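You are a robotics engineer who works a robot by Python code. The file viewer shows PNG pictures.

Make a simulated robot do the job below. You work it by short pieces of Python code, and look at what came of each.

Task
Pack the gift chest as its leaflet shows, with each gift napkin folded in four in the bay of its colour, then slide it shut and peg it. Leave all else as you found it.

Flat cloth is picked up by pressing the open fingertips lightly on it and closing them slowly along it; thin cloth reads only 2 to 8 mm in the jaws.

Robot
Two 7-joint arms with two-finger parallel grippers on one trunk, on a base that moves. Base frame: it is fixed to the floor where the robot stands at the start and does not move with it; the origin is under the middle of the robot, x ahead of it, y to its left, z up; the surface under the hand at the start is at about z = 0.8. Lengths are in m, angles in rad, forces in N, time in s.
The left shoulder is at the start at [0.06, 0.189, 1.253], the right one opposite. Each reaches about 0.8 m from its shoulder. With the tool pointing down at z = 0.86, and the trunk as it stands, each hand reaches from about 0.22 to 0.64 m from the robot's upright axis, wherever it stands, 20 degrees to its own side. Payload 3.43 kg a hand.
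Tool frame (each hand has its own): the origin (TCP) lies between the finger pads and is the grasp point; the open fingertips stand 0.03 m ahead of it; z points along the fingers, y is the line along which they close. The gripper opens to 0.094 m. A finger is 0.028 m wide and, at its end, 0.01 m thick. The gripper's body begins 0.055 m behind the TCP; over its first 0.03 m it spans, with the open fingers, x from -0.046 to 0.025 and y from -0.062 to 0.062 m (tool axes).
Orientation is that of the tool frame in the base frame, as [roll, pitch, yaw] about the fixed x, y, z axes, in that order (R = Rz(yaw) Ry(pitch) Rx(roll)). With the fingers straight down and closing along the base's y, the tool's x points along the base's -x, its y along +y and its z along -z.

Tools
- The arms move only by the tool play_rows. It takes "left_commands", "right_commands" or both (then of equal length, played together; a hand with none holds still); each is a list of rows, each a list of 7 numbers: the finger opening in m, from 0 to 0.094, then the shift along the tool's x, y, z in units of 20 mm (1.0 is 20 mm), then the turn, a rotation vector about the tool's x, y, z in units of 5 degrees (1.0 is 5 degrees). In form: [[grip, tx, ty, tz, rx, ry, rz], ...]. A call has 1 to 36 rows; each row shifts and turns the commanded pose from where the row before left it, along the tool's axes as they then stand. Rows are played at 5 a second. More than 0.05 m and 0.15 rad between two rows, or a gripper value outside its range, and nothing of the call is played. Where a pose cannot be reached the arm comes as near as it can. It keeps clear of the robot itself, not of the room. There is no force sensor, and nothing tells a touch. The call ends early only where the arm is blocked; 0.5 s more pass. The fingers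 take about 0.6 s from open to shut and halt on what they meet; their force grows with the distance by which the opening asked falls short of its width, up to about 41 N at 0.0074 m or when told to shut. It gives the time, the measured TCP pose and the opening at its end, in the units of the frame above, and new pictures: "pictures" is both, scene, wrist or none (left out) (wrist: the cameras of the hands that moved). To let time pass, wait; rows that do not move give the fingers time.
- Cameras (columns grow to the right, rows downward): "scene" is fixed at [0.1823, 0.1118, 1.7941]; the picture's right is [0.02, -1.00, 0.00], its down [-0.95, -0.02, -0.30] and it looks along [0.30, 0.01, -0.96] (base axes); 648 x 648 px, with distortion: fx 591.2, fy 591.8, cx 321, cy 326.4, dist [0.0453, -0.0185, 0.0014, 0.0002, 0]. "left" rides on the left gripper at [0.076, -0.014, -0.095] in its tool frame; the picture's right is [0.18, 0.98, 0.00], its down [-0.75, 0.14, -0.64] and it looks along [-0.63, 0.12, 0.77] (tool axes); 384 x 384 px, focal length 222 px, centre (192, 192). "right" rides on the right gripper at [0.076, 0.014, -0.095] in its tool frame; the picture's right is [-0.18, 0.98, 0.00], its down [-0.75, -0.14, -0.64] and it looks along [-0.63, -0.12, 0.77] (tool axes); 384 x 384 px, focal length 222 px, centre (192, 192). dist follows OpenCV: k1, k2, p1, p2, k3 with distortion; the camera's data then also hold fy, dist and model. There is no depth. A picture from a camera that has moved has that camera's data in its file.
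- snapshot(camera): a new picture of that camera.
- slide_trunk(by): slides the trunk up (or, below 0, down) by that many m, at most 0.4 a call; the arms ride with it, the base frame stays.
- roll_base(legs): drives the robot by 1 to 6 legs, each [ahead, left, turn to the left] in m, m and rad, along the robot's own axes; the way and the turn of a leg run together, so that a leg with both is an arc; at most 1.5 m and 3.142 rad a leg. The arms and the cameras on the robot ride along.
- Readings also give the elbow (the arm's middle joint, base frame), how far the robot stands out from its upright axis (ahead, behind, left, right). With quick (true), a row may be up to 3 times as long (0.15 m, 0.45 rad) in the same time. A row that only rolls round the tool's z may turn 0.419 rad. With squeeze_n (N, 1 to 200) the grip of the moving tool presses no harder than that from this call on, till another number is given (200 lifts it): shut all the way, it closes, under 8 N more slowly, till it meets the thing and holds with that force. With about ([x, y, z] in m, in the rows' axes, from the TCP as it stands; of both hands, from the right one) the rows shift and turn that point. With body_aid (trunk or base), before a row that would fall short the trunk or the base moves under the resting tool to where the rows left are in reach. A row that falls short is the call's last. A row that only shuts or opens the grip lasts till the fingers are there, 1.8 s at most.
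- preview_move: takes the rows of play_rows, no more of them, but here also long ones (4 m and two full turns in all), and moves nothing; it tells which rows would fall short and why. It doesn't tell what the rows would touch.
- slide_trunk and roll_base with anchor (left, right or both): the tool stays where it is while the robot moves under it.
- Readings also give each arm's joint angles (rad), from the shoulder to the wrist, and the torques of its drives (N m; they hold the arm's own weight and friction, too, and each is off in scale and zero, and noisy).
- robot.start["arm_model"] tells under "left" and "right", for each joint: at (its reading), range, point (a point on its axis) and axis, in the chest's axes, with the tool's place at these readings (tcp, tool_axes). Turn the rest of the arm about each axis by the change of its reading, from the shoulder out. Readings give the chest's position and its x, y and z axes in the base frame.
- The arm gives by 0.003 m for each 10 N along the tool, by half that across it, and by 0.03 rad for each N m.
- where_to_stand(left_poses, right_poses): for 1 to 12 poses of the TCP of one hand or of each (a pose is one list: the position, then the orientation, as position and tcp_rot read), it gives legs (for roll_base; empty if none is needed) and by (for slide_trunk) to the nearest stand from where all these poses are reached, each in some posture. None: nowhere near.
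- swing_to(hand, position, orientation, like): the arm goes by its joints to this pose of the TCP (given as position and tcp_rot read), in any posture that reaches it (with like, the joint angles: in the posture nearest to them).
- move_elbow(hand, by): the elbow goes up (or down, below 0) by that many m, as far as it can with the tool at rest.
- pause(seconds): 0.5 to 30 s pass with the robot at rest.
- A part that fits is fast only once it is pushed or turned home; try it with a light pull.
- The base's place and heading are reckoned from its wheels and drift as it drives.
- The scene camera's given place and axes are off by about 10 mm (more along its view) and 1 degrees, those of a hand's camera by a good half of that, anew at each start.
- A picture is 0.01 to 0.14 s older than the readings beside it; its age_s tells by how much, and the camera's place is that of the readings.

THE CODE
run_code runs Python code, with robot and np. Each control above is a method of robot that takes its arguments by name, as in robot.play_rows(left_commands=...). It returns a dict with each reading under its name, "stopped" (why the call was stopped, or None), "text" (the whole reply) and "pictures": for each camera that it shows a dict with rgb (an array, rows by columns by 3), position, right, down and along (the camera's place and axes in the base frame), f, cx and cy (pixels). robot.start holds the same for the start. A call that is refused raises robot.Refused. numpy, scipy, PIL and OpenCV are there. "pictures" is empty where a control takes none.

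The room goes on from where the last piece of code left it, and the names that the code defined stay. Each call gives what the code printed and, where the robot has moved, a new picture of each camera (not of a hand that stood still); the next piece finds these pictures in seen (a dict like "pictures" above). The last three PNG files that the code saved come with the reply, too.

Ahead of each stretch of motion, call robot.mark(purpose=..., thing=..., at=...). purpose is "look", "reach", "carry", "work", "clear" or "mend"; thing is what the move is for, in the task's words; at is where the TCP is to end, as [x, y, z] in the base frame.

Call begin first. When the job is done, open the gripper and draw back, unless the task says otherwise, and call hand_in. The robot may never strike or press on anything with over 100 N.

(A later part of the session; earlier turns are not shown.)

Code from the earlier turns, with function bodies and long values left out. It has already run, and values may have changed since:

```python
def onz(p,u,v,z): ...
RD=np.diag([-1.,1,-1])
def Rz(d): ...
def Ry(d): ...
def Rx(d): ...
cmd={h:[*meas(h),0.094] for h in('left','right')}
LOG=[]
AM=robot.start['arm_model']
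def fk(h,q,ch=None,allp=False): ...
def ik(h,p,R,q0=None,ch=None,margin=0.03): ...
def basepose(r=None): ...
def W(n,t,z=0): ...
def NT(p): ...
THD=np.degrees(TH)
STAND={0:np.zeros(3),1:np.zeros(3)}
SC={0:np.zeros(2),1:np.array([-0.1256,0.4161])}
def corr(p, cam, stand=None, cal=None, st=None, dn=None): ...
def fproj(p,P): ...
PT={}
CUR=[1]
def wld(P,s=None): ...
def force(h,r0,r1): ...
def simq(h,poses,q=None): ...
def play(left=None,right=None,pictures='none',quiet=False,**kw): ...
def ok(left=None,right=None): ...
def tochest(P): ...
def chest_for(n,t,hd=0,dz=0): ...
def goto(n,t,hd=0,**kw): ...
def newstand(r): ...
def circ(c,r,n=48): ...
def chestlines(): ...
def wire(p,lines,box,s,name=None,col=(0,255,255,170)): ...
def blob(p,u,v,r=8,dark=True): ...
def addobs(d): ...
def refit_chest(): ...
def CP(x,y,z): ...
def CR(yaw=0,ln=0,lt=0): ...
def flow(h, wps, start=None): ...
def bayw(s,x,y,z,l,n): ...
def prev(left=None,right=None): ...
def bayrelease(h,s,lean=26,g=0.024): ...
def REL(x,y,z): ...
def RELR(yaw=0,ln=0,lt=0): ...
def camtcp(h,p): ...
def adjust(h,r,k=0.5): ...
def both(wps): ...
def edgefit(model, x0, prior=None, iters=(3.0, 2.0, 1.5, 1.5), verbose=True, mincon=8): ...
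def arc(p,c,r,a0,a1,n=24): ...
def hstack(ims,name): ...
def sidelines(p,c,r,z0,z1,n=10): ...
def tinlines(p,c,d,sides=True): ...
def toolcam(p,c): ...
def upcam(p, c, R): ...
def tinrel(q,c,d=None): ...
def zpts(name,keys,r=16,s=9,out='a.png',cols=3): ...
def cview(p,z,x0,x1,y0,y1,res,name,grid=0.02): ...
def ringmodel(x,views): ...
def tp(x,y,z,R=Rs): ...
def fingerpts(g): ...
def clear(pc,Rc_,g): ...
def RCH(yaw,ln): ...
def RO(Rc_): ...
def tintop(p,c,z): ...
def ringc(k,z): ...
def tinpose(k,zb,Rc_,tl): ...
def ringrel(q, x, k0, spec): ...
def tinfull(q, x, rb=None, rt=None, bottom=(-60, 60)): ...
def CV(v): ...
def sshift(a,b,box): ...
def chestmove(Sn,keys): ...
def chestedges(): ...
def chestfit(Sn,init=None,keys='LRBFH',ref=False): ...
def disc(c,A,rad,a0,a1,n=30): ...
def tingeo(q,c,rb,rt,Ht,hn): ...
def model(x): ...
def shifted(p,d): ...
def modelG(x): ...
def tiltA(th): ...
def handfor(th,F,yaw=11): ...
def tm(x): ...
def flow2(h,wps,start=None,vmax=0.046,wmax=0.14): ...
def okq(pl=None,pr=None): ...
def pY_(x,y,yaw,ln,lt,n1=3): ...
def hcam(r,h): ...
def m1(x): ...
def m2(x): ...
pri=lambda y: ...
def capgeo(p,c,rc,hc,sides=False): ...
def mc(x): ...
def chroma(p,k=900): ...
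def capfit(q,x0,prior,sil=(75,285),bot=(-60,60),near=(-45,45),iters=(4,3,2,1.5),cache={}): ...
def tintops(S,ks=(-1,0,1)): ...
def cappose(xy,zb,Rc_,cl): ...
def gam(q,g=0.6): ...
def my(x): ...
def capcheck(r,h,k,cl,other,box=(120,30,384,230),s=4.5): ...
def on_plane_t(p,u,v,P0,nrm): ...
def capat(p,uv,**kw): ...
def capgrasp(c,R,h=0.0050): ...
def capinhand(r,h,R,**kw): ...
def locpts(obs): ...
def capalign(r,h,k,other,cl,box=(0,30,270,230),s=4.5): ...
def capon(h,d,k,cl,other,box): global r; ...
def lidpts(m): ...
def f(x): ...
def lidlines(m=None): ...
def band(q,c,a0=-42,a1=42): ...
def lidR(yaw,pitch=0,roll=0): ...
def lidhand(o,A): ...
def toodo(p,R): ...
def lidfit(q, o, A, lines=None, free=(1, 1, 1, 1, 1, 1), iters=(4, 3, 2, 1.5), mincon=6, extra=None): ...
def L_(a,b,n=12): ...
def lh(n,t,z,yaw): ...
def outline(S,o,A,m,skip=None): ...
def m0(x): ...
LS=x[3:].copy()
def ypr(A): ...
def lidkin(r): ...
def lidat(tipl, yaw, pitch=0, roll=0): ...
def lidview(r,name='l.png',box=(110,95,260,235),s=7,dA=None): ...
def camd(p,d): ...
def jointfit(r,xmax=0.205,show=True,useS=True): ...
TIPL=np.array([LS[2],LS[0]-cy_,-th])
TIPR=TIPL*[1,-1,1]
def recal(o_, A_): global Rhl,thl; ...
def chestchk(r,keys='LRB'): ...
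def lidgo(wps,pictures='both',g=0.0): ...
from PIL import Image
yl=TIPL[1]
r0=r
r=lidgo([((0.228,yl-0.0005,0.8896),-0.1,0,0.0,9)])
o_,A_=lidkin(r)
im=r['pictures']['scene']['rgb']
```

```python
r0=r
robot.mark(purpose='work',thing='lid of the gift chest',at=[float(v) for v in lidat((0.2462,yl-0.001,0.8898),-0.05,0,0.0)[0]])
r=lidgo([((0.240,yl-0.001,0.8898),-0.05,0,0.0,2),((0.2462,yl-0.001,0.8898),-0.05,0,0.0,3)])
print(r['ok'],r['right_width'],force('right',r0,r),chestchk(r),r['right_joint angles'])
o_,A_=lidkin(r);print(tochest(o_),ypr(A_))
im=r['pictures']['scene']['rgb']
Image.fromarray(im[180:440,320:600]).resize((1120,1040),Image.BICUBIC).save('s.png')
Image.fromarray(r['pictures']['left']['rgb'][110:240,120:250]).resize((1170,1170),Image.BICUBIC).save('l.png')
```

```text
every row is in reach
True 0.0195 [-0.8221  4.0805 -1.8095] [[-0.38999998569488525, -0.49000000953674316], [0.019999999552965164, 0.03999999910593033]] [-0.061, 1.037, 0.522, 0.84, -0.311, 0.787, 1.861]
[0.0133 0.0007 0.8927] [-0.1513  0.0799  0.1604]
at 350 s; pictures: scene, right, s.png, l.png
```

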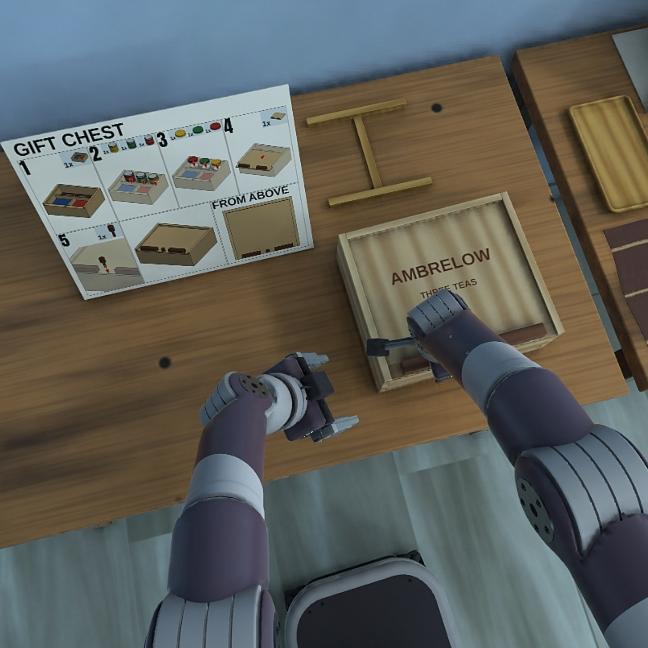

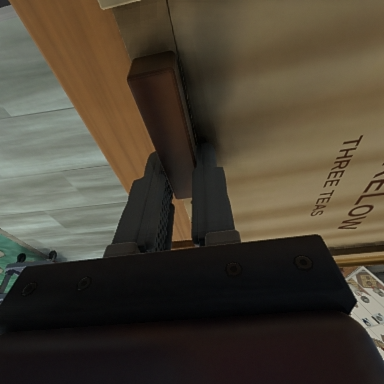

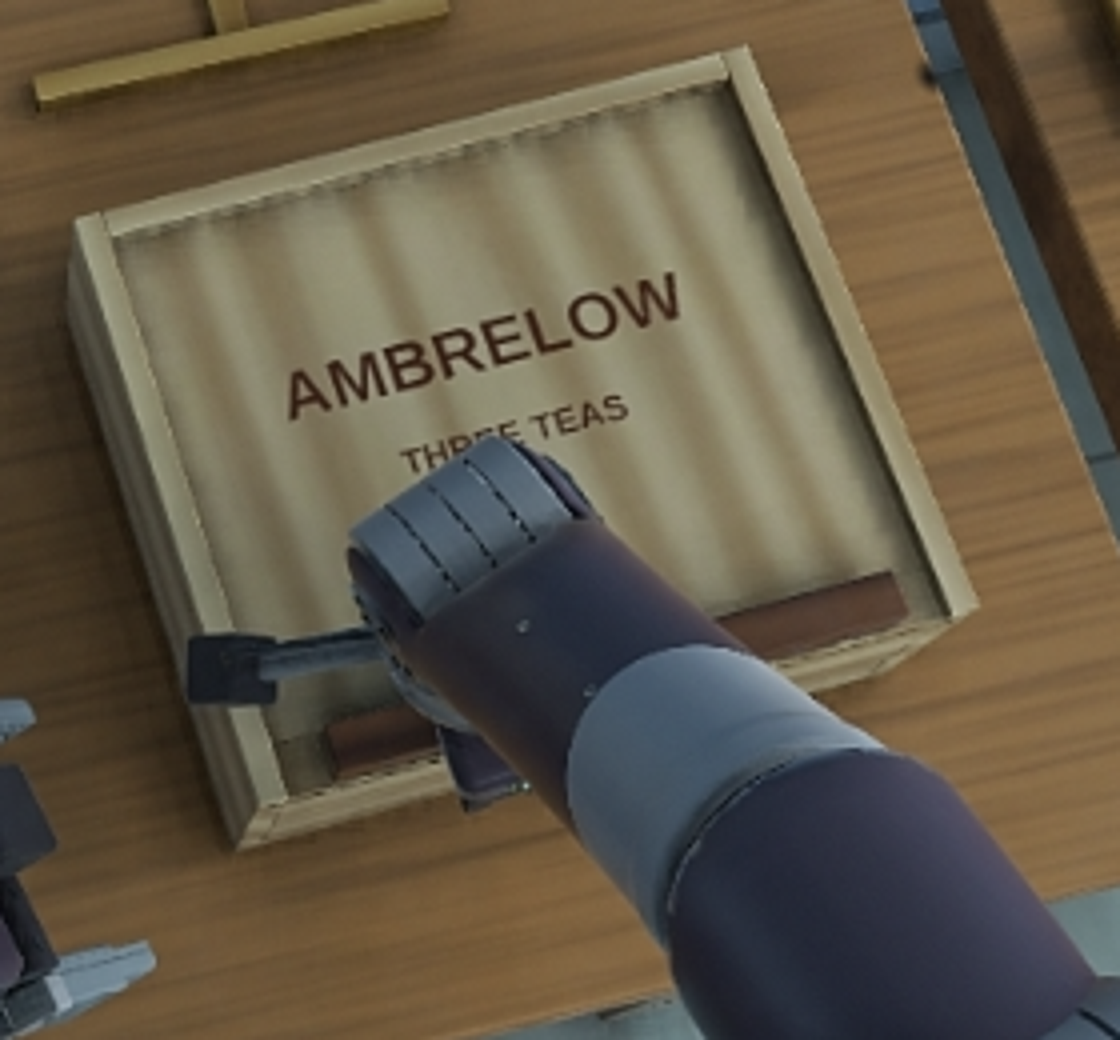

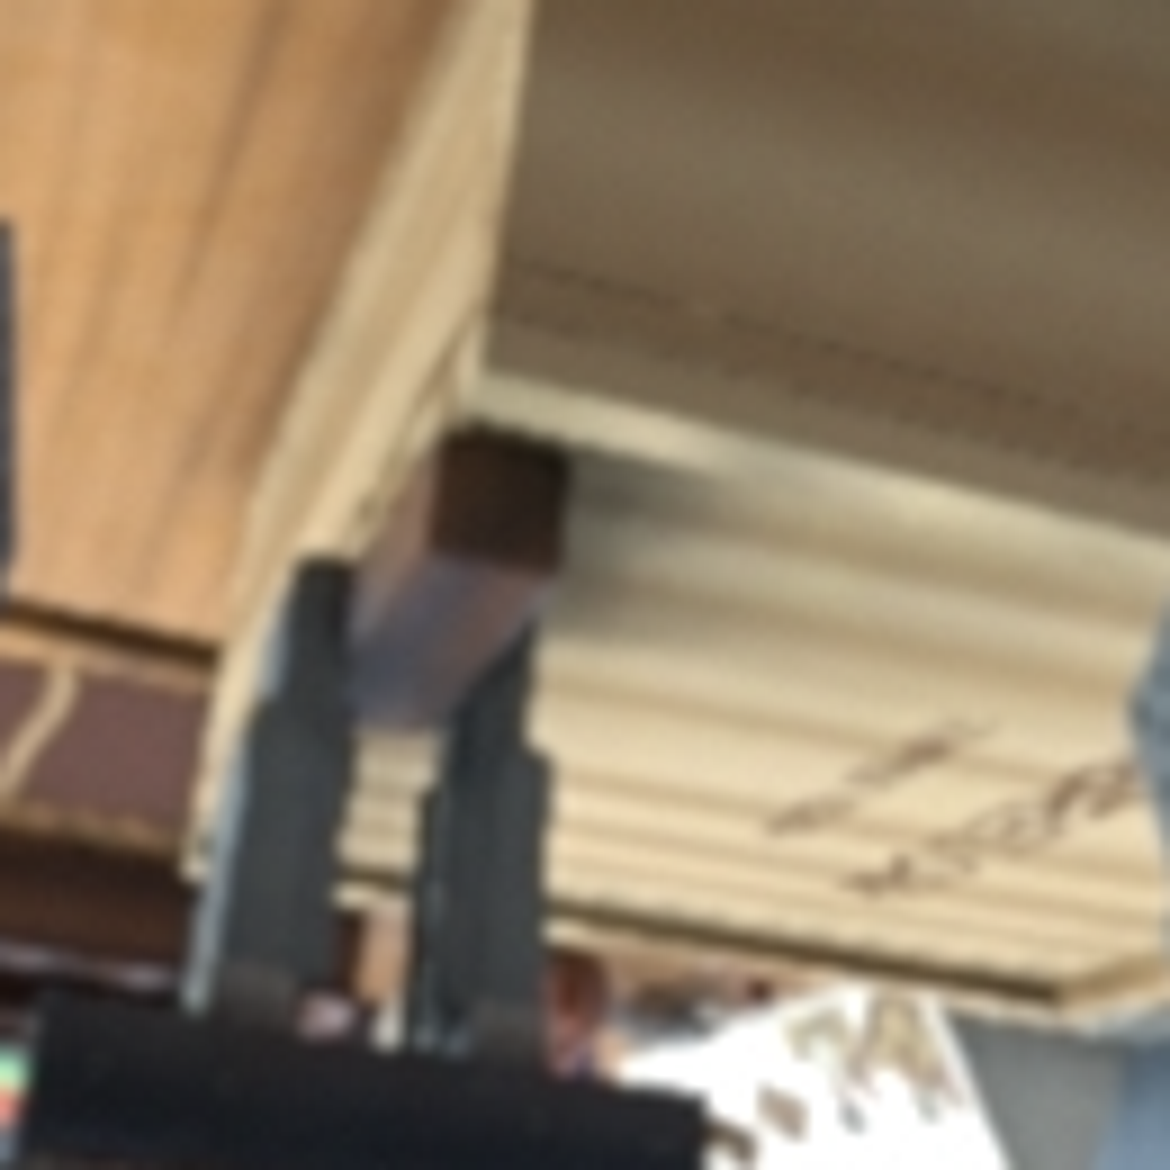

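```python
rS=r
im=gam(r['pictures']['right'],0.6)['rgb'] if isinstance(gam(r['pictures']['right'],0.6),dict) else None
Image.fromarray(np.uint8(im[0:110,80:200])).resize((1200,1100),Image.BICUBIC).save('r.png')
im=r['pictures']['scene']['rgb']
a=Image.fromarray(im[365:400,370:420]).resize((800,560),Image.BICUBIC);b=Image.fromarray(im[315:350,525:575]).resize((800,560),Image.BICUBIC)
c=Image.fromarray(im[220:255,335:385]).resize((800,560),Image.BICUBIC);d=Image.fromarray(im[186:221,470:520]).resize((800,560),Image.BICUBIC)
M=Image.new('RGB',(1600,1120));M.paste(c,(0,0));M.paste(d,(800,0));M.paste(a,(0,560));M.paste(b,(800,560));M.save('s.png')
```

```text
at 350 s; pictures: r.png, s.png
```

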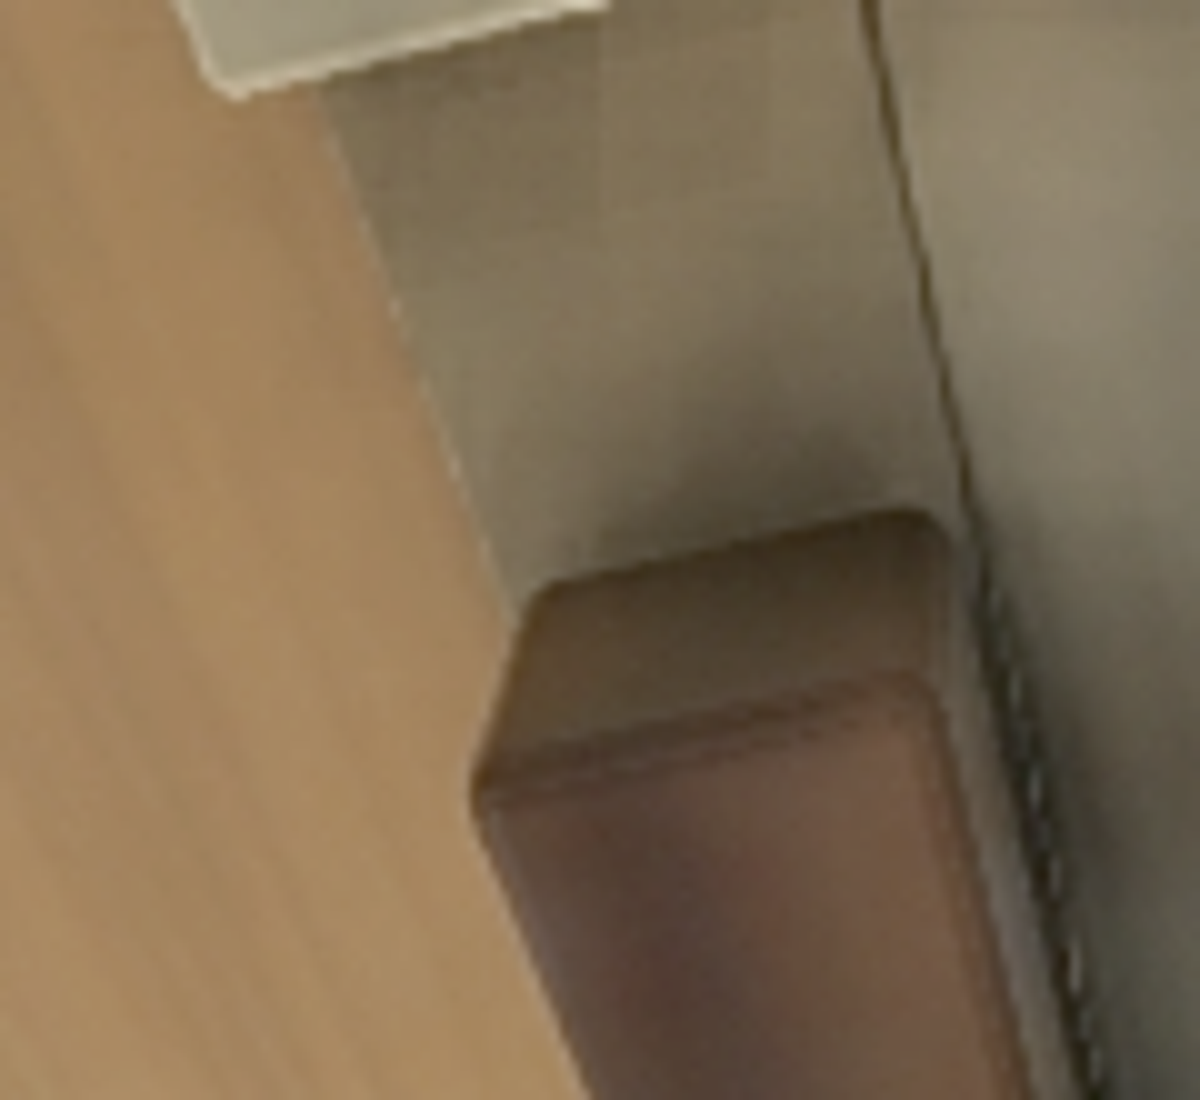

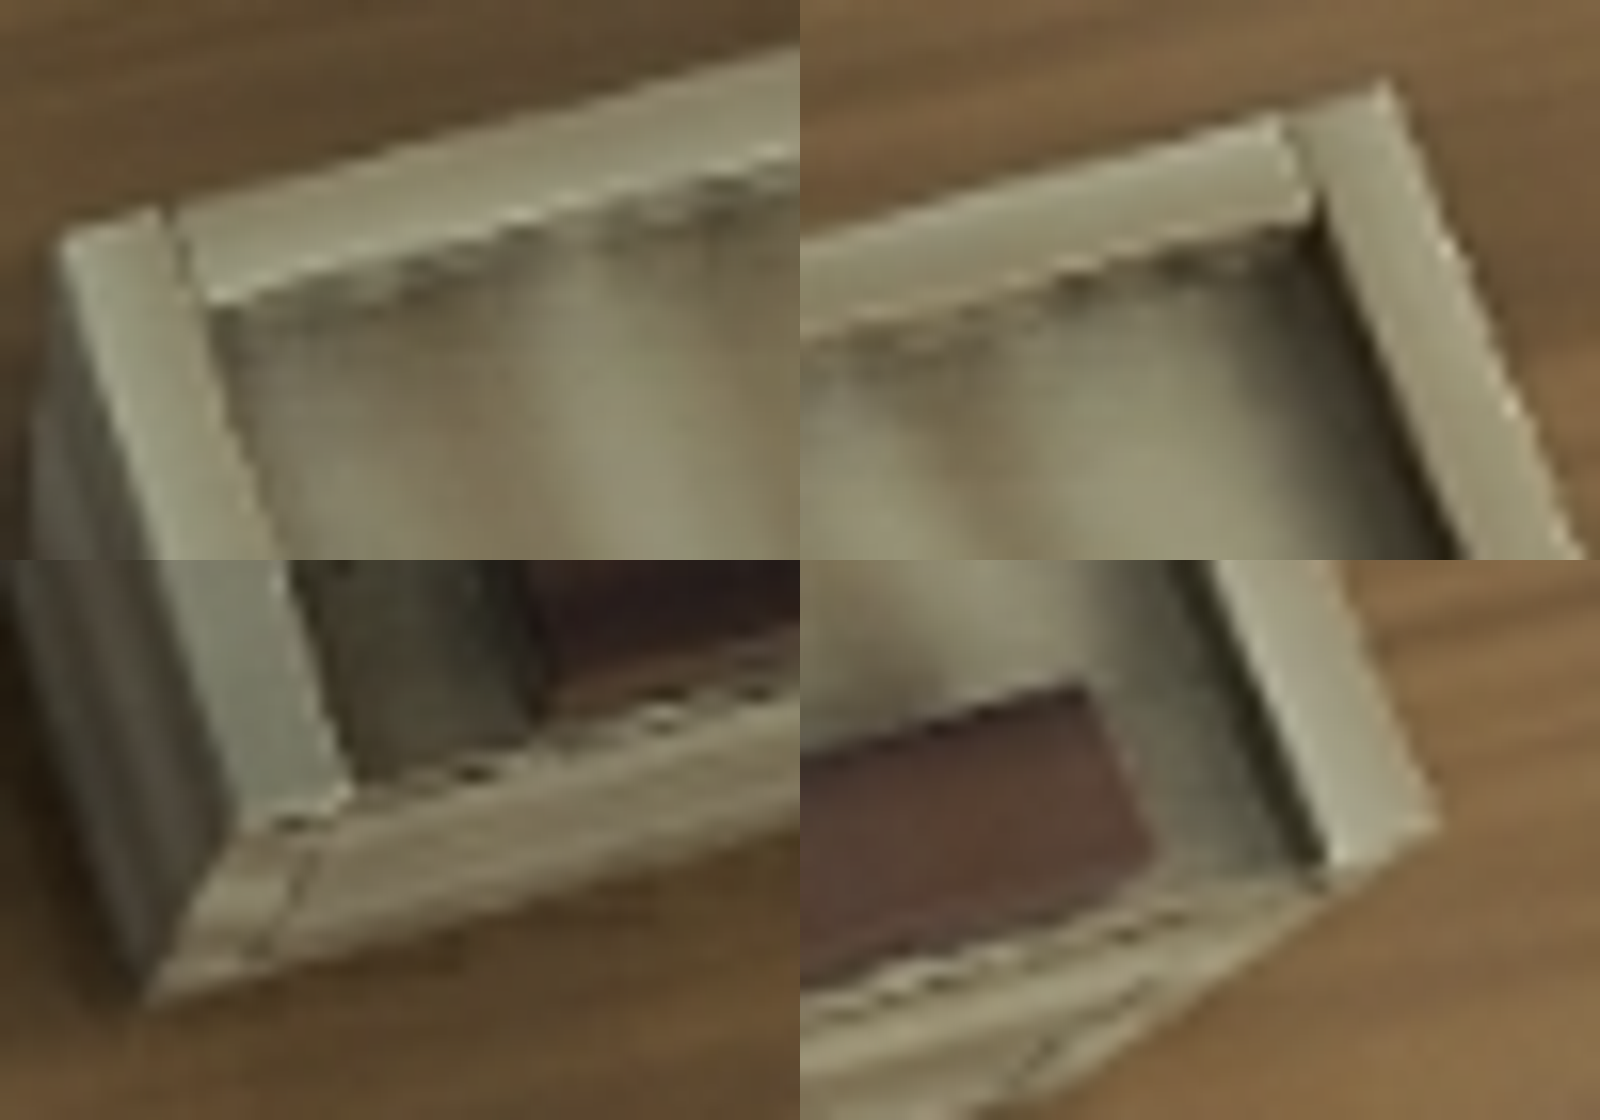

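```python
q=corr(r['pictures']['right'],'R',CUR[0])
for nm,uv,z in[('wall corner',(80+22.5-.5,10.2-.5),0.9045),('wall front',(80+17.5-.5,0.5-.5),0.9045),('wall inner',(80+60-.5,1.2-.5),0.9045),('lid front1',(80+31.7-.5,9.0-.5),0.8935),('lid front2',(80+50.5-.5,60-.5),0.8935),('seam',(80+87-.5,0.5-.5),0.894),('seam2',(80+96.5-.5,48-.5),0.894)]:
    print(nm,np.round(tochest(onz(q,uv,z)),4), np.round(tochest(onz(q,uv,z-0.003)),4))
```

```text
Traceback (most recent call last):
  File "code185", line 3, in <module>
    print(nm,np.round(tochest(onz(q,uv,z)),4), np.round(tochest(onz(q,uv,z-0.003)),4))
                              ~~~^^^^^^^^
TypeError: onz() missing 1 required positional argument: 'z'
at 350 s; pictures: none, as the robot has not moved
```

```python
for nm,uv,z in[('wall corner',(80+22.5-.5,10.2-.5),0.9045),('wall front',(80+17.5-.5,0.5-.5),0.9045),('wall inner',(80+60-.5,1.2-.5),0.9045),('lid front1',(80+31.7-.5,9.0-.5),0.8935),('lid front2',(80+50.5-.5,60-.5),0.8935),('seam',(80+87-.5,0.5-.5),0.894),('seam2',(80+96.5-.5,48-.5),0.894)]:
    print(nm,np.round(tochest(onz(q,*uv,z)),4), np.round(tochest(onz(q,*uv,z-0.003)),4))
```

```text
wall corner [0.0018 0.1372 0.9045] [0.0008 0.1367 0.9015]
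wall front [0.0014 0.14   0.9045] [0.0004 0.1396 0.9015]
wall inner [0.0159 0.1371 0.9045] [0.0153 0.1366 0.9015]
lid front1 [0.002  0.135  0.8935] [0.0011 0.1345 0.8905]
lid front2 [0.0019 0.1161 0.8935] [0.001  0.1151 0.8905]
seam [0.0242 0.1336 0.894 ] [0.0239 0.133  0.891 ]
seam2 [0.0239 0.117  0.894 ] [0.0237 0.116  0.891 ]
at 350 s; pictures: none, as the robot has not moved
```

```python
p,R,g=cmd['right']
up=p+np.array([0,0,0.055])
robot.mark(purpose='clear',thing='lid of the gift chest',at=[float(v) for v in up])
P=[[p,R,0.045]]+flow2('right',[(up,R,0.055,3)],start=[p,R,0.045])
assert ok(right=P)
r=play(right=P,pictures='both')
print(chestchk(r))
im=gam(r['pictures']['right'],0.7)['rgb']
Image.fromarray(np.uint8(im[60:260,90:290])).resize((1200,1200),Image.BICUBIC).save('r.png')
im=r['pictures']['scene']['rgb']
Image.fromarray(im[180:440,320:600]).resize((1120,1040),Image.BICUBIC).save('s.png')
print(STAND,SC)
```

```text
every row is in reach
right p [ 0.3882 -0.0958  0.987 ] rpy [-3.134  0.218  1.833] w 0.0555 err mm [0.8 1.5 1. ] deg [0.22 0.03 0.23]
   q [-0.059, 0.887, 0.522, 0.923, -0.29, 0.852, 1.824] tau [-0.77, -12.95, -11.66, -6.34, -0.33, -0.03, -0.02]
t 351.9 stopped None trunk [-0.831, 0.159] base [-0.209, -0.0465, 0.263]
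[[-0.3799999952316284, -0.5], [-0.009999999776482582, 0.0]]
{0: array([0., 0., 0.]), 1: array([-0.0032, -0.0014,  0.0107]), 2: array([0.0075, 0.0035, 0.0175]), 3: array([-0.005 , -0.004 ,  0.0245]), 4: array([0.0064, 0.0029, 0.0295]), 5: array([-0.017 ,  0.0104,  0.0295]), 6: array([0.007, 0.008, 0.042]), 7: array([ 0.0058, -0.0086,  0.0551])} {0: array([0., 0.]), 1: array([-0.1256,  0.4161]), 2: array([ 0.0674, -0.165 ]), 3: array([-0.1373,  0.3163]), 4: array([ 0.0707, -0.1606]), 5: array([0.1361, 0.4357]), 6: array([ 0.1367, -0.1606]), 7: array([-0.209 , -0.0465])}
at 352 s; pictures: scene, right, r.png, s.png
```

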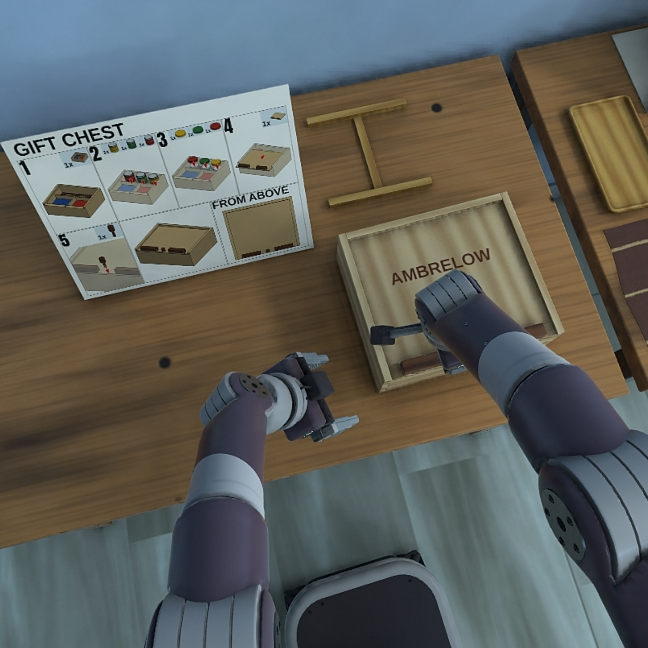

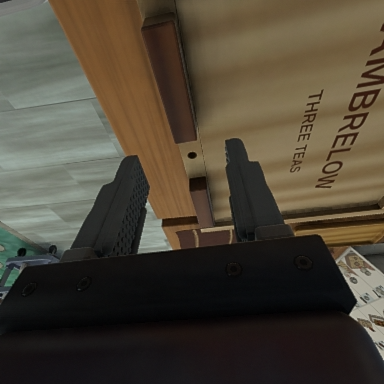

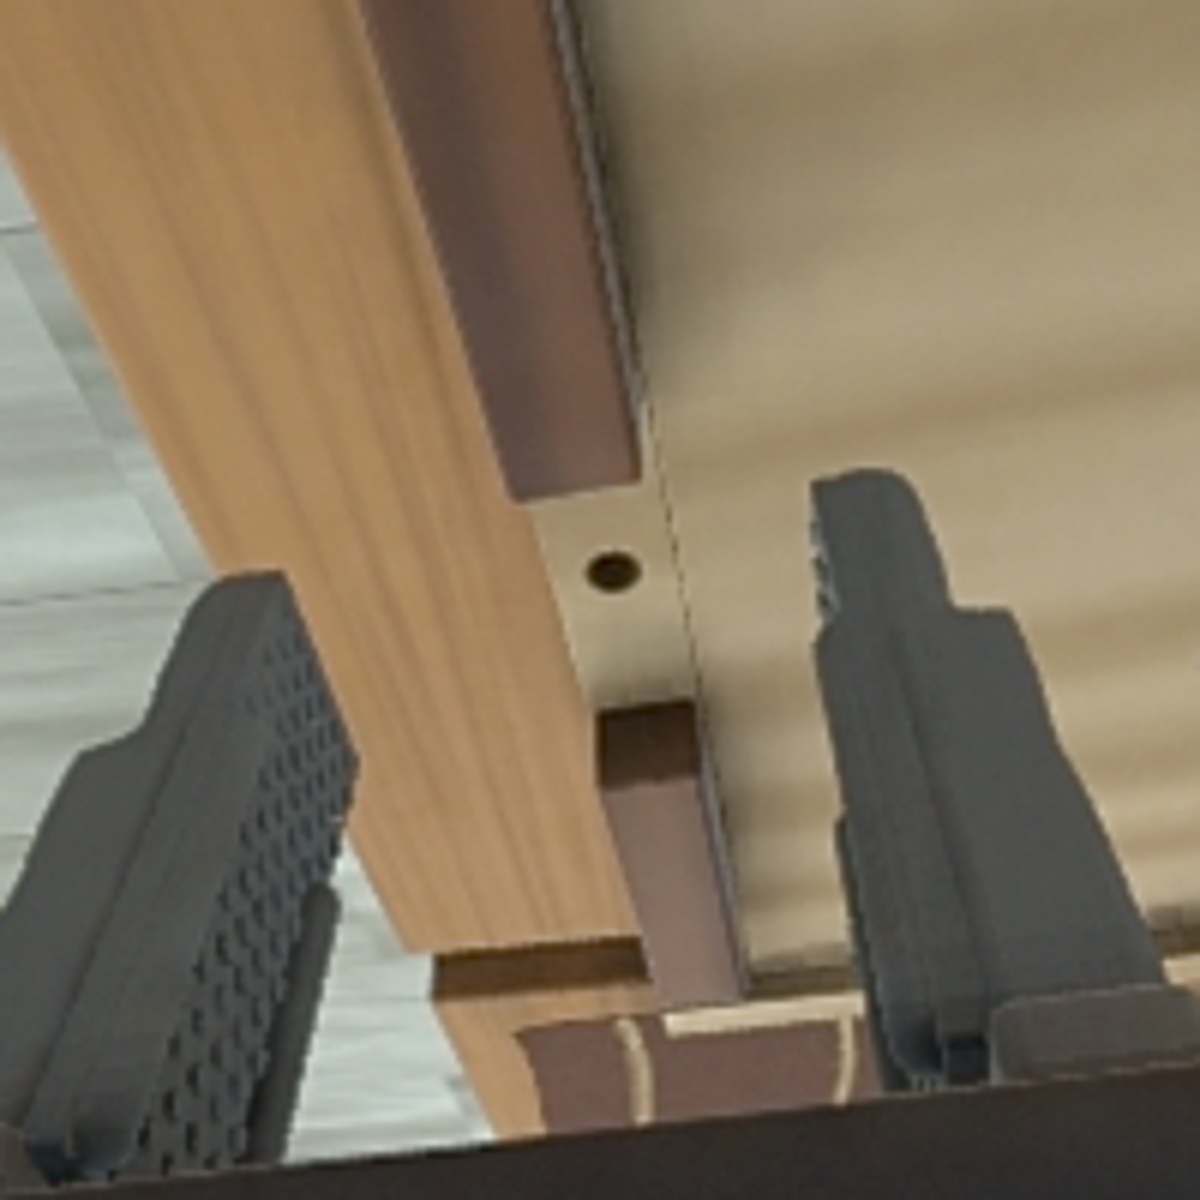

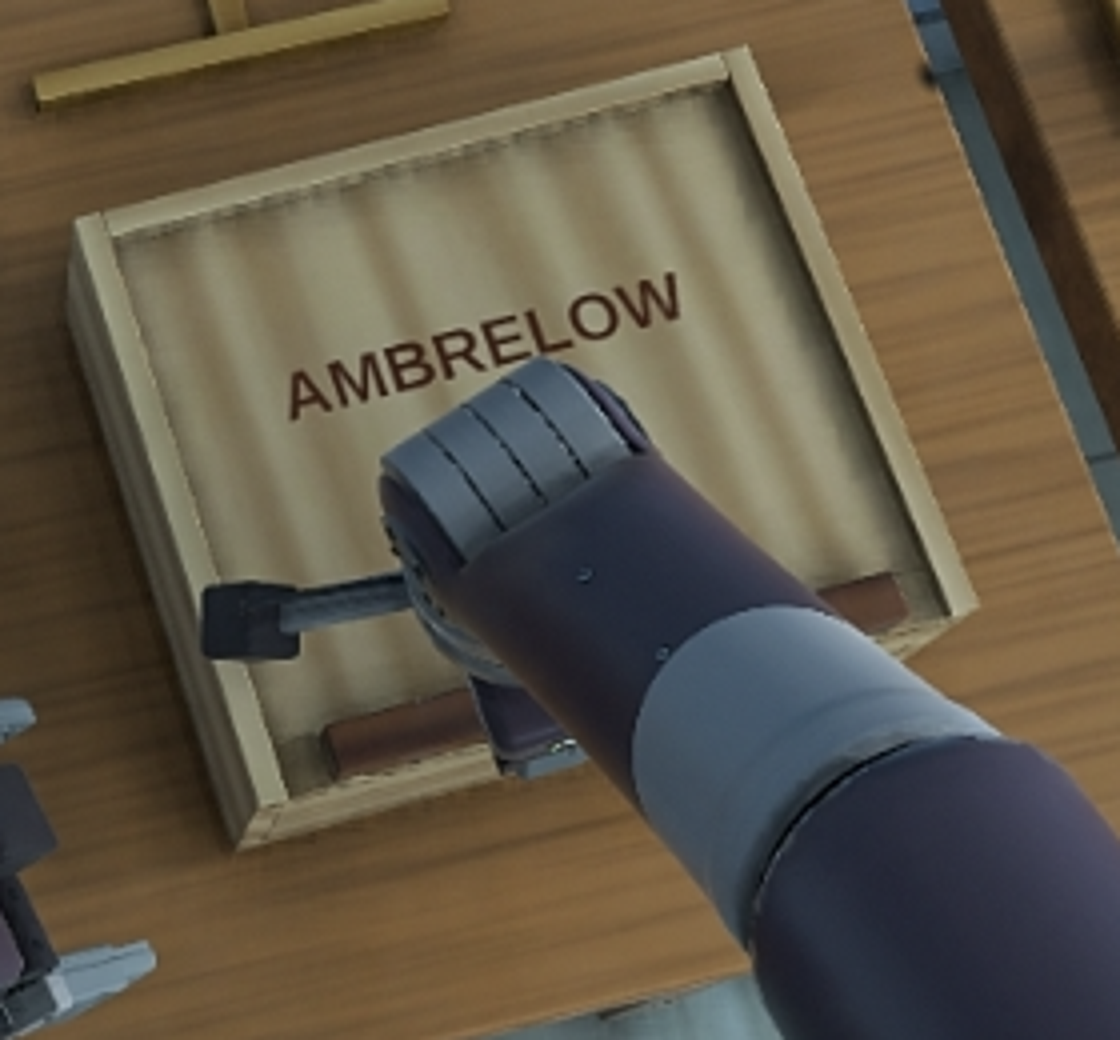

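```python
rHole=r
print(np.round(tochest(onz(corr(r['pictures']['right'],'R',CUR[0]),90+613/6-.5,60+571/6-.5,0.894)),4))
def standof(rr):
    b=np.array(rr['robot x, y, heading'][:2]);k=min(SC,key=lambda s:np.linalg.norm(SC[s]-b));return k
PG=W(0.865,0.415,0.84)
c=[]
for i,rr in enumerate(LOG):
    if 'left' in rr['pictures'] and 'robot x, y, heading' in rr:
        q=corr(rr['pictures']['left'],'L',standof(rr));d=(PG-q['position'])@q['along']
        if d>0.05:
            uv=fproj(q,PG)[0]
            if 5<uv[0]<379 and 5<uv[1]<270: c.append((round(float(np.linalg.norm(PG-q['position'])),3),i,standof(rr),uv.round()))
c.sort(key=lambda a:a[0]);print(c[:25])
print(PT.keys())
```

```text
[0.0129 0.0003 0.894 ]
[(0.567, 49, 3, array([ 51., 244.])), (0.608, 11, 1, array([314., 214.])), (0.619, 13, 1, array([303., 204.])), (0.66, 78, 4, array([286., 266.])), (0.666, 41, 3, array([292., 257.])), (0.674, 0, 0, array([169., 263.])), (0.674, 12, 1, array([355., 221.])), (0.676, 14, 1, array([343., 214.])), (0.676, 51, 3, array([ 87., 237.])), (0.68, 15, 1, array([343., 211.])), (0.683, 2, 1, array([125., 209.])), (0.702, 16, 1, array([368., 221.])), (0.71, 17, 1, array([372., 223.])), (0.834, 28, 2, array([298., 252.])), (0.845, 29, 2, array([317., 266.]))]
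dict_keys(['red3_0', 'red3_-1', 'red3_1', 'red3_2', 'red3_3', 'red3_-2', 'red3_-3', 'red2_0', 'red2_-1', 'red2_1', 'red2_2', 'red2_3', 'red2_-2', 'red2_-3', 'red1_0', 'red1_-1', 'red1_1', 'red1_2', 'red1_3', 'red1_-2', 'red1_-3', 'red0_-1', 'red0_0', 'red0_-2', 'red0_1', 'red0_3', 'red0_2', 'red0_-3', 'red-1_-1', 'red-1_0', 'red-1_2', 'red-1_1', 'red-1_3', 'red-1_-2', 'red-1_-3', 'red-2_3', 'red-2_0', 'red-2_2', 'red-2_-1', 'red-2_-2', 'red-2_1', 'red-3_3', 'red-3_2', 'red-3_1', 'red-2_-3', 'red-3_-1', 'red-3_-2', 'red-3_-3', 'blue3_0', 'blue3_1', 'blue3_-1', 'blue3_2', 'blue3_-2', 'blue3_3', 'blue3_-3', 'blue2_-1', 'blue2_0', 'blue2_1', 'blue2_3', 'blue2_2', 'blue2_-2', 'blue2_-3', 'blue1_0', 'blue1_-1', 'blue1_3', 'blue1_2', 'blue1_-2', 'blue1_-3', 'blue0_2', 'blue0_-2', 'blue0_3', 'blue0_-3', 'blue-1_2', 'blue-1_-2', 'blue-1_3', 'blue-1_-3', 'blue-2_2', 'blue-2_3', 'cFLt', 'cFLti', 'cFLb', 'cBLt', 'cFRt', 'cFRb', 'hole', 'lfR', 'lfL', 'tFR', 'lidc', 'knot', 'lidhole', 'cFRti', 'cBLi', 'bC'])
at 352 s; pictures: none, as the robot has not moved
```

```python
M=Image.new('RGB',(1500,1000))
for j,i in enumerate([49,11,13,41,0,2]):
    rr=LOG[i];q=corr(rr['pictures']['left'],'L',standof(rr));u,v=fproj(q,PG)[0].round().astype(int)
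    im=wire(gam(q,0.7),[L_(W(0.865,0.415,0.7988),W(0.865,0.415,0.86))],(u-25,v-25,u+25,v+25),10)
    M.paste(im,(500*(j%3),500*(j//3)))
    print(i,u,v,np.round(NT(q['position']),3))
M.save('m.png')
```

```text
49 51 244 [0.384 0.626 1.054]
11 314 214 [0.373 0.727 1.012]
13 303 204 [0.368 0.727 1.037]
41 292 257 [0.295 0.472 1.18 ]
0 169 263 [0.296 0.375 1.199]
2 125 209 [0.302 0.703 1.098]
at 352 s; pictures: m.png
```

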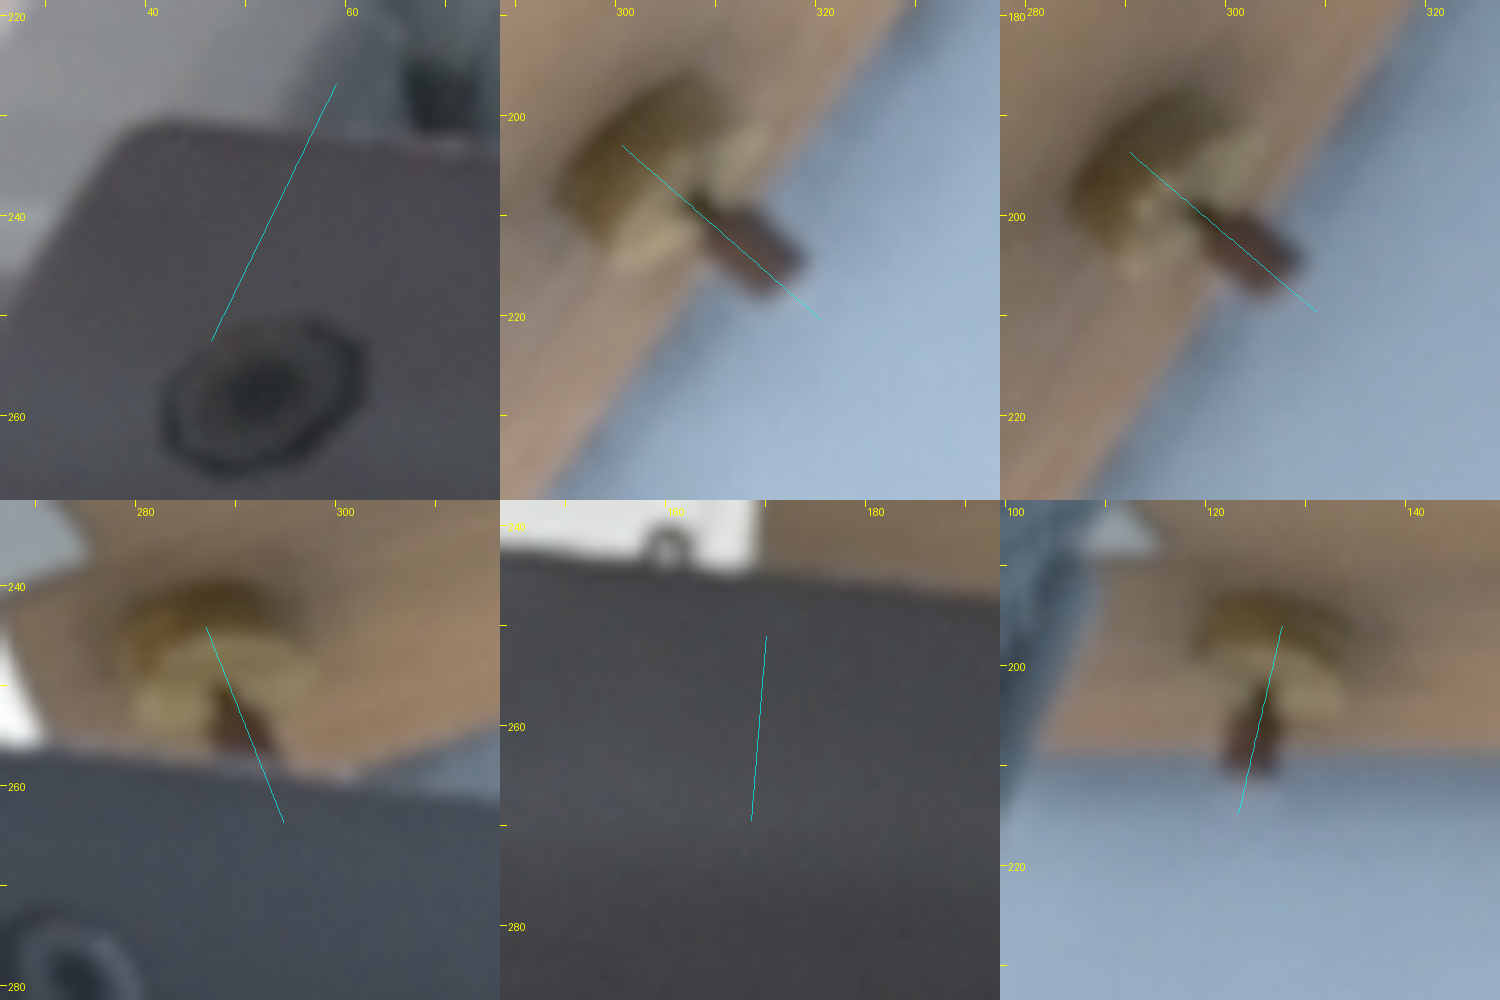

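```python
print(AM['left']['range'])
print(np.round(NT(wld(np.r_[SC[5],0])),3), [ (s,np.round(NT(np.r_[SC[s]+STAND[s][:2],0]),3)) for s in SC])
print(r['chest position'],r['left_joint angles'])
for rr in LOG:
    if 'robot x, y, heading' in rr and standof(rr)==5: print(rr['clock'],rr['chest position'],rr['stands out'],rr['trunk travel left (down, up)'])
```

```text
[[-2.25147, 2.25147], [-0.31416, 2.70526], [-0.45379, 1.65806], [0.03491, 2.56563], [-2.86234, 2.86234], [-2.00713, 0.95993], [-3.00197, 3.00197]]
[0.223 0.402 0.   ] [(0, array([0., 0., 0.])), (1, array([-0.021,  0.434,  0.   ])), (2, array([ 0.032, -0.175,  0.   ])), (3, array([-0.06 ,  0.338,  0.   ])), (4, array([ 0.035, -0.172,  0.   ])), (5, array([0.227, 0.402, 0.   ])), (6, array([ 0.101, -0.184,  0.   ])), (7, array([-0.21 , -0.002,  0.   ]))]
[-0.2061, -0.0431, 1.2587] [-0.192, 0.775, 0.805, 0.84, 0.887, 0.709, -1.895]
281.8 [0.1402, 0.4365, 1.2571] [0.474, 0.257, 0.274, 0.276] [-0.829, 0.161]
284.5 [0.1411, 0.4376, 1.2566] [0.673, 0.257, 0.33, 0.275] [-0.829, 0.161]
285.7 [0.1399, 0.4388, 1.2567] [0.676, 0.257, 0.326, 0.275] [-0.829, 0.161]
291.4 [0.1404, 0.439, 1.2567] [0.574, 0.257, 0.409, 0.279] [-0.829, 0.161]
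292.6 [0.1402, 0.439, 1.2567] [0.573, 0.257, 0.409, 0.279] [-0.829, 0.161]
at 352 s; pictures: none, as the robot has not moved
```

```python
def RN(yaw,ln): return Rz(THD)@Rz(yaw)@Ry(-ln)@RD   # world; lean in the tool's own x-z plane
def segd(a,b,P):
    d=b-a;s=np.clip(((P-a)@d)/(d@d),0,1);return np.linalg.norm(P-a-s[:,None]*d,axis=1).min()
LEAF=np.array([W(0.625+0.153*s,t,0.8+0.26*s) for s in np.linspace(0,1,14) for t in np.linspace(0.2,0.397,8)]+[W(n,0.397,0.803) for n in np.linspace(0.63,0.82,8)])
def clr(q,ch):
    P,R,pts=fk('left',q,ch,True)
    camp=P+R@np.array([0.076,-0.014,-0.095])
    body=np.array([P+R@np.array([x,y,z]) for x in(-0.046,0.025) for y in(-0.062,0,0.062) for z in(-0.055,-0.085)])
    db=min(np.linalg.norm(LEAF-b,axis=1).min() for b in body)
    return dict(fore=round(segd(pts[3],pts[5],LEAF),3),wrist=round(segd(pts[5],P-0.08*R[:,2],LEAF),3),cam=round(np.linalg.norm(LEAF-camp,axis=1).min(),3),body=round(db,3),nmax=round(max(NT(b)[0] for b in body),3),wr=np.round(NT(pts[5]),3).tolist(),el=np.round(NT(pts[3]),3).tolist())
ch5=chest_for(0.232,0.40,0,0.004)
for yaw in(-90,-60,-45,-30):
    for ln in(0,12,22,32):
        R=RN(yaw,ln);p=W(0.865,0.415,0.832)-0.03*R[:,2]
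        q,e=ik('left',p,R,q0=[-0.1,0.9,0.6,0.9,0.3,0.7,-1.5],ch=ch5)
        print(yaw,ln,np.round(q,2),round(e,4),clr(q,ch5))
```

```text
-90 0 [-0.3   1.82 -0.22  0.51  0.    0.93 -1.28] 0.0267 {'fore': np.float64(0.05), 'wrist': np.float64(0.059), 'cam': np.float64(0.138), 'body': np.float64(0.059), 'nmax': np.float64(0.905), 'wr': [0.829, 0.426, 1.07], 'el': [0.59, 0.499, 1.179]}
-90 12 [-0.22  1.84 -0.22  0.49  0.25  0.93 -1.48] 0.0191 {'fore': np.float64(0.085), 'wrist': np.float64(0.092), 'cam': np.float64(0.162), 'body': np.float64(0.061), 'nmax': np.float64(0.911), 'wr': [0.839, 0.468, 1.064], 'el': [0.594, 0.522, 1.173]}
-90 22 [-0.15  1.85 -0.22  0.5   0.46  0.93 -1.67] 0.0173 {'fore': np.float64(0.116), 'wrist': np.float64(0.121), 'cam': np.float64(0.181), 'body': np.float64(0.064), 'nmax': np.float64(0.913), 'wr': [0.841, 0.504, 1.053], 'el': [0.597, 0.542, 1.168]}
-90 32 [-0.1   1.87 -0.22  0.54  0.68  0.93 -1.87] 0.0201 {'fore': np.float64(0.145), 'wrist': np.float64(0.143), 'cam': np.float64(0.178), 'body': np.float64(0.07), 'nmax': np.float64(0.911), 'wr': [0.837, 0.537, 1.036], 'el': [0.598, 0.56, 1.164]}
-60 0 [-0.3   1.82 -0.22  0.51  0.    0.93 -0.75] 0.0267 {'fore': np.float64(0.05), 'wrist': np.float64(0.059), 'cam': np.float64(0.106), 'body': np.float64(0.059), 'nmax': np.float64(0.92), 'wr': [0.829, 0.426, 1.07], 'el': [0.59, 0.499, 1.179]}
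-60 12 [-0.24  1.88 -0.22  0.4   0.19  0.93 -0.91] 0.0027 {'fore': np.float64(0.075), 'wrist': np.float64(0.085), 'cam': np.float64(0.127), 'body': np.float64(0.074), 'nmax': np.float64(0.93), 'wr': [0.837, 0.458, 1.062], 'el': [0.589, 0.518, 1.16]}
-60 22 [-0.18  1.55  0.22  0.49  0.47  0.68 -1.2 ] 0.0 {'fore': np.float64(0.101), 'wrist': np.float64(0.103), 'cam': np.float64(0.141), 'body': np.float64(0.08), 'nmax': np.float64(0.924), 'wr': [0.821, 0.491, 1.05], 'el': [0.594, 0.533, 1.195]}
-60 32 [-0.13  1.45  0.4   0.51  0.85  0.59 -1.6 ] 0.0 {'fore': np.float64(0.129), 'wrist': np.float64(0.124), 'cam': np.float64(0.154), 'body': np.float64(0.074), 'nmax': np.float64(0.916), 'wr': [0.803, 0.523, 1.031], 'el': [0.59, 0.551, 1.2]}
-45 0 [-0.3   1.82 -0.22  0.51  0.    0.93 -0.49] 0.0267 {'fore': np.float64(0.05), 'wrist': np.float64(0.059), 'cam': np.float64(0.087), 'body': np.float64(0.06), 'nmax': np.float64(0.92), 'wr': [0.829, 0.426, 1.07], 'el': [0.59, 0.499, 1.179]}
-45 12 [-0.25  1.72  0.01  0.4   0.14  0.84 -0.62] 0.0 {'fore': np.float64(0.066), 'wrist': np.float64(0.074), 'cam': np.float64(0.104), 'body': np.float64(0.07), 'nmax': np.float64(0.928), 'wr': [0.83, 0.45, 1.062], 'el': [0.59, 0.512, 1.175]}
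-45 22 [-0.22  1.43  0.35  0.57  0.43  0.51 -0.91] 0.0 {'fore': np.float64(0.084), 'wrist': np.float64(0.084), 'cam': np.float64(0.113), 'body': np.float64(0.067), 'nmax': np.float64(0.916), 'wr': [0.803, 0.477, 1.05], 'el': [0.59, 0.524, 1.214]}
-45 32 [-0.18  1.3   0.62  0.52  0.94  0.38 -1.44] 0.0 {'fore': np.float64(0.107), 'wrist': np.float64(0.101), 'cam': np.float64(0.122), 'body': np.float64(0.069), 'nmax': np.float64(0.905), 'wr': [0.777, 0.503, 1.031], 'el': [0.578, 0.539, 1.214]}
-30 0 [-0.3   1.82 -0.22  0.51  0.    0.93 -0.23] 0.0267 {'fore': np.float64(0.05), 'wrist': np.float64(0.059), 'cam': np.float64(0.069), 'body': np.float64(0.067), 'nmax': np.float64(0.914), 'wr': [0.829, 0.426, 1.07], 'el': [0.59, 0.499, 1.179]}
-30 12 [-0.28  1.65  0.05  0.5   0.08  0.75 -0.3 ] 0.0 {'fore': np.float64(0.055), 'wrist': np.float64(0.062), 'cam': np.float64(0.079), 'body': np.float64(0.074), 'nmax': np.float64(0.92), 'wr': [0.823, 0.439, 1.062], 'el': [0.592, 0.505, 1.191]}
-30 22 [-0.26  1.38  0.37  0.65  0.27  0.38 -0.5 ] 0.0 {'fore': np.float64(0.064), 'wrist': np.float64(0.064), 'cam': np.float64(0.084), 'body': np.float64(0.065), 'nmax': np.float64(0.905), 'wr': [0.789, 0.459, 1.05], 'el': [0.588, 0.512, 1.226]}
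-30 32 [-0.24  1.22  0.71  0.55  0.9   0.19 -1.13] 0.0 {'fore': np.float64(0.081), 'wrist': np.float64(0.075), 'cam': np.float64(0.089), 'body': np.float64(0.061), 'nmax': np.float64(0.891), 'wr': [0.757, 0.477, 1.031], 'el': [0.569, 0.523, 1.223]}
at 352 s; pictures: none, as the robot has not moved
```

```python
def RB(yaw,ln): return Rz(np.degrees(basepose()[2]))@Rz(yaw)@Ry(-ln)@RD
pL,RL_=REL(0.48,0.17,1.02),RB(-62,23)
pR,RR_=REL(0.385,-0.135,1.005),RB(38,24)
pr0,Rr0,_=cmd['right']
PR=flow2('right',[(REL(0.50,-0.16,1.015),RB(-30,16),0.065,7),(pR,RR_,0.075,9)],wmax=0.145)
PL=flow2('left',[(pL,RL_,0.05,8)])
print(len(PR),len(PL));print(okq(PL+[PL[-1]]*(len(PR)-len(PL)),PR))
print(np.round(simq('right',PR),2));print(np.round(simq('left',PL)[-1],2))
```

```text
17 8
(True, 'every row is in reach')
[[-0.07  0.82  0.57  0.98 -0.32  0.79  1.75  0.  ]
 [-0.09  0.76  0.59  1.05 -0.35  0.73  1.66  0.  ]
 [-0.11  0.7   0.63  1.11 -0.38  0.67  1.58  0.  ]
 [-0.12  0.64  0.67  1.17 -0.41  0.61  1.49  0.  ]
 [-0.13  0.58  0.7   1.22 -0.43  0.55  1.4   0.  ]
 [-0.14  0.52  0.74  1.28 -0.46  0.48  1.31  0.  ]
 [-0.14  0.47  0.76  1.34 -0.48  0.42  1.22  0.  ]
 [-0.14  0.43  0.78  1.4  -0.51  0.35  1.13  0.  ]
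 [-0.14  0.38  0.81  1.47 -0.55  0.27  1.04  0.  ]
 [-0.13  0.33  0.83  1.53 -0.59  0.18  0.96  0.  ]
 [-0.12  0.3   0.85  1.6  -0.65  0.1   0.88  0.  ]
 [-0.11  0.26  0.87  1.66 -0.71  0.02  0.81  0.  ]
 [-0.09  0.23  0.89  1.7  -0.76 -0.05  0.72  0.  ]
 [-0.07  0.2   0.92  1.75 -0.82 -0.12  0.63  0.  ]
 [-0.05  0.17  0.94  1.79 -0.87 -0.19  0.54  0.  ]
 [-0.03  0.15  0.96  1.82 -0.92 -0.25  0.44  0.  ]
 [-0.    0.14  0.98  1.86 -0.98 -0.31  0.34  0.  ]]
[ 0.13  0.3   1.    1.28  0.77  0.55 -1.88  0.  ]
at 352 s; pictures: scene
```

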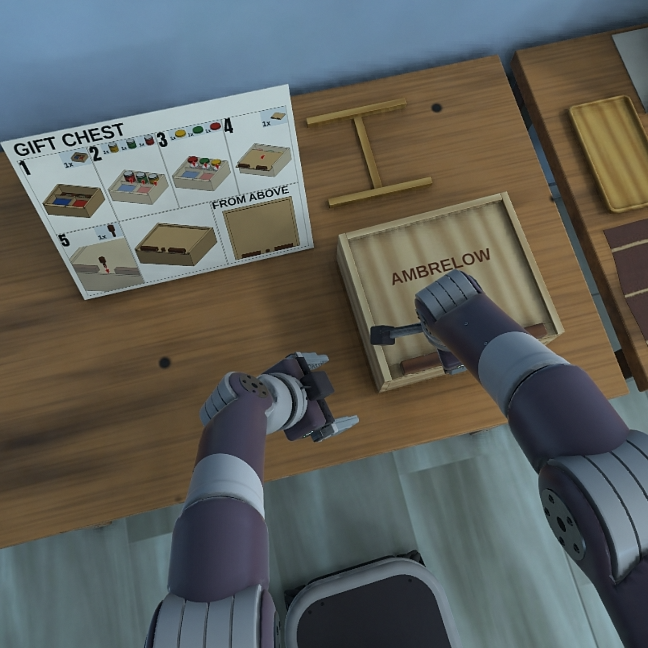

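```python
robot.mark(purpose='clear',thing='lid of the gift chest',at=[float(v) for v in pR])
r=play(left=PL,right=PR,pictures='both')
print(chestchk(r))
```

```text
left p [0.212  0.2425 1.0193] rpy [3.141 0.401 2.323] w 0.0502 err mm [ 1.7  0.1 -0.7] deg [ 0.04 -0.01  0.04]
   q [0.131, 0.319, 0.956, 1.304, 0.773, 0.548, -1.873] tau [-0.76, -11.21, -9.88, -2.79, 0.23, 0.0, -0.01]
right p [ 0.1978 -0.0755  1.006 ] rpy [ 3.138  0.419 -2.213] w 0.0754 err mm [-0.1  1.3  1. ] deg [0.12 0.15 0.22]
   q [-0.012, 0.096, 1.021, 1.831, -1.066, -0.291, 0.435] tau [-1.18, -6.68, -9.21, -3.57, -0.18, -0.36, 0.01]
t 356.1 stopped None trunk [-0.831, 0.159] base [-0.209, -0.0465, 0.263]
[[-0.3700000047683716, -0.46000000834465027], [0.009999999776482582, 0.029999999329447746]]
at 356 s; pictures: scene, right, left
```

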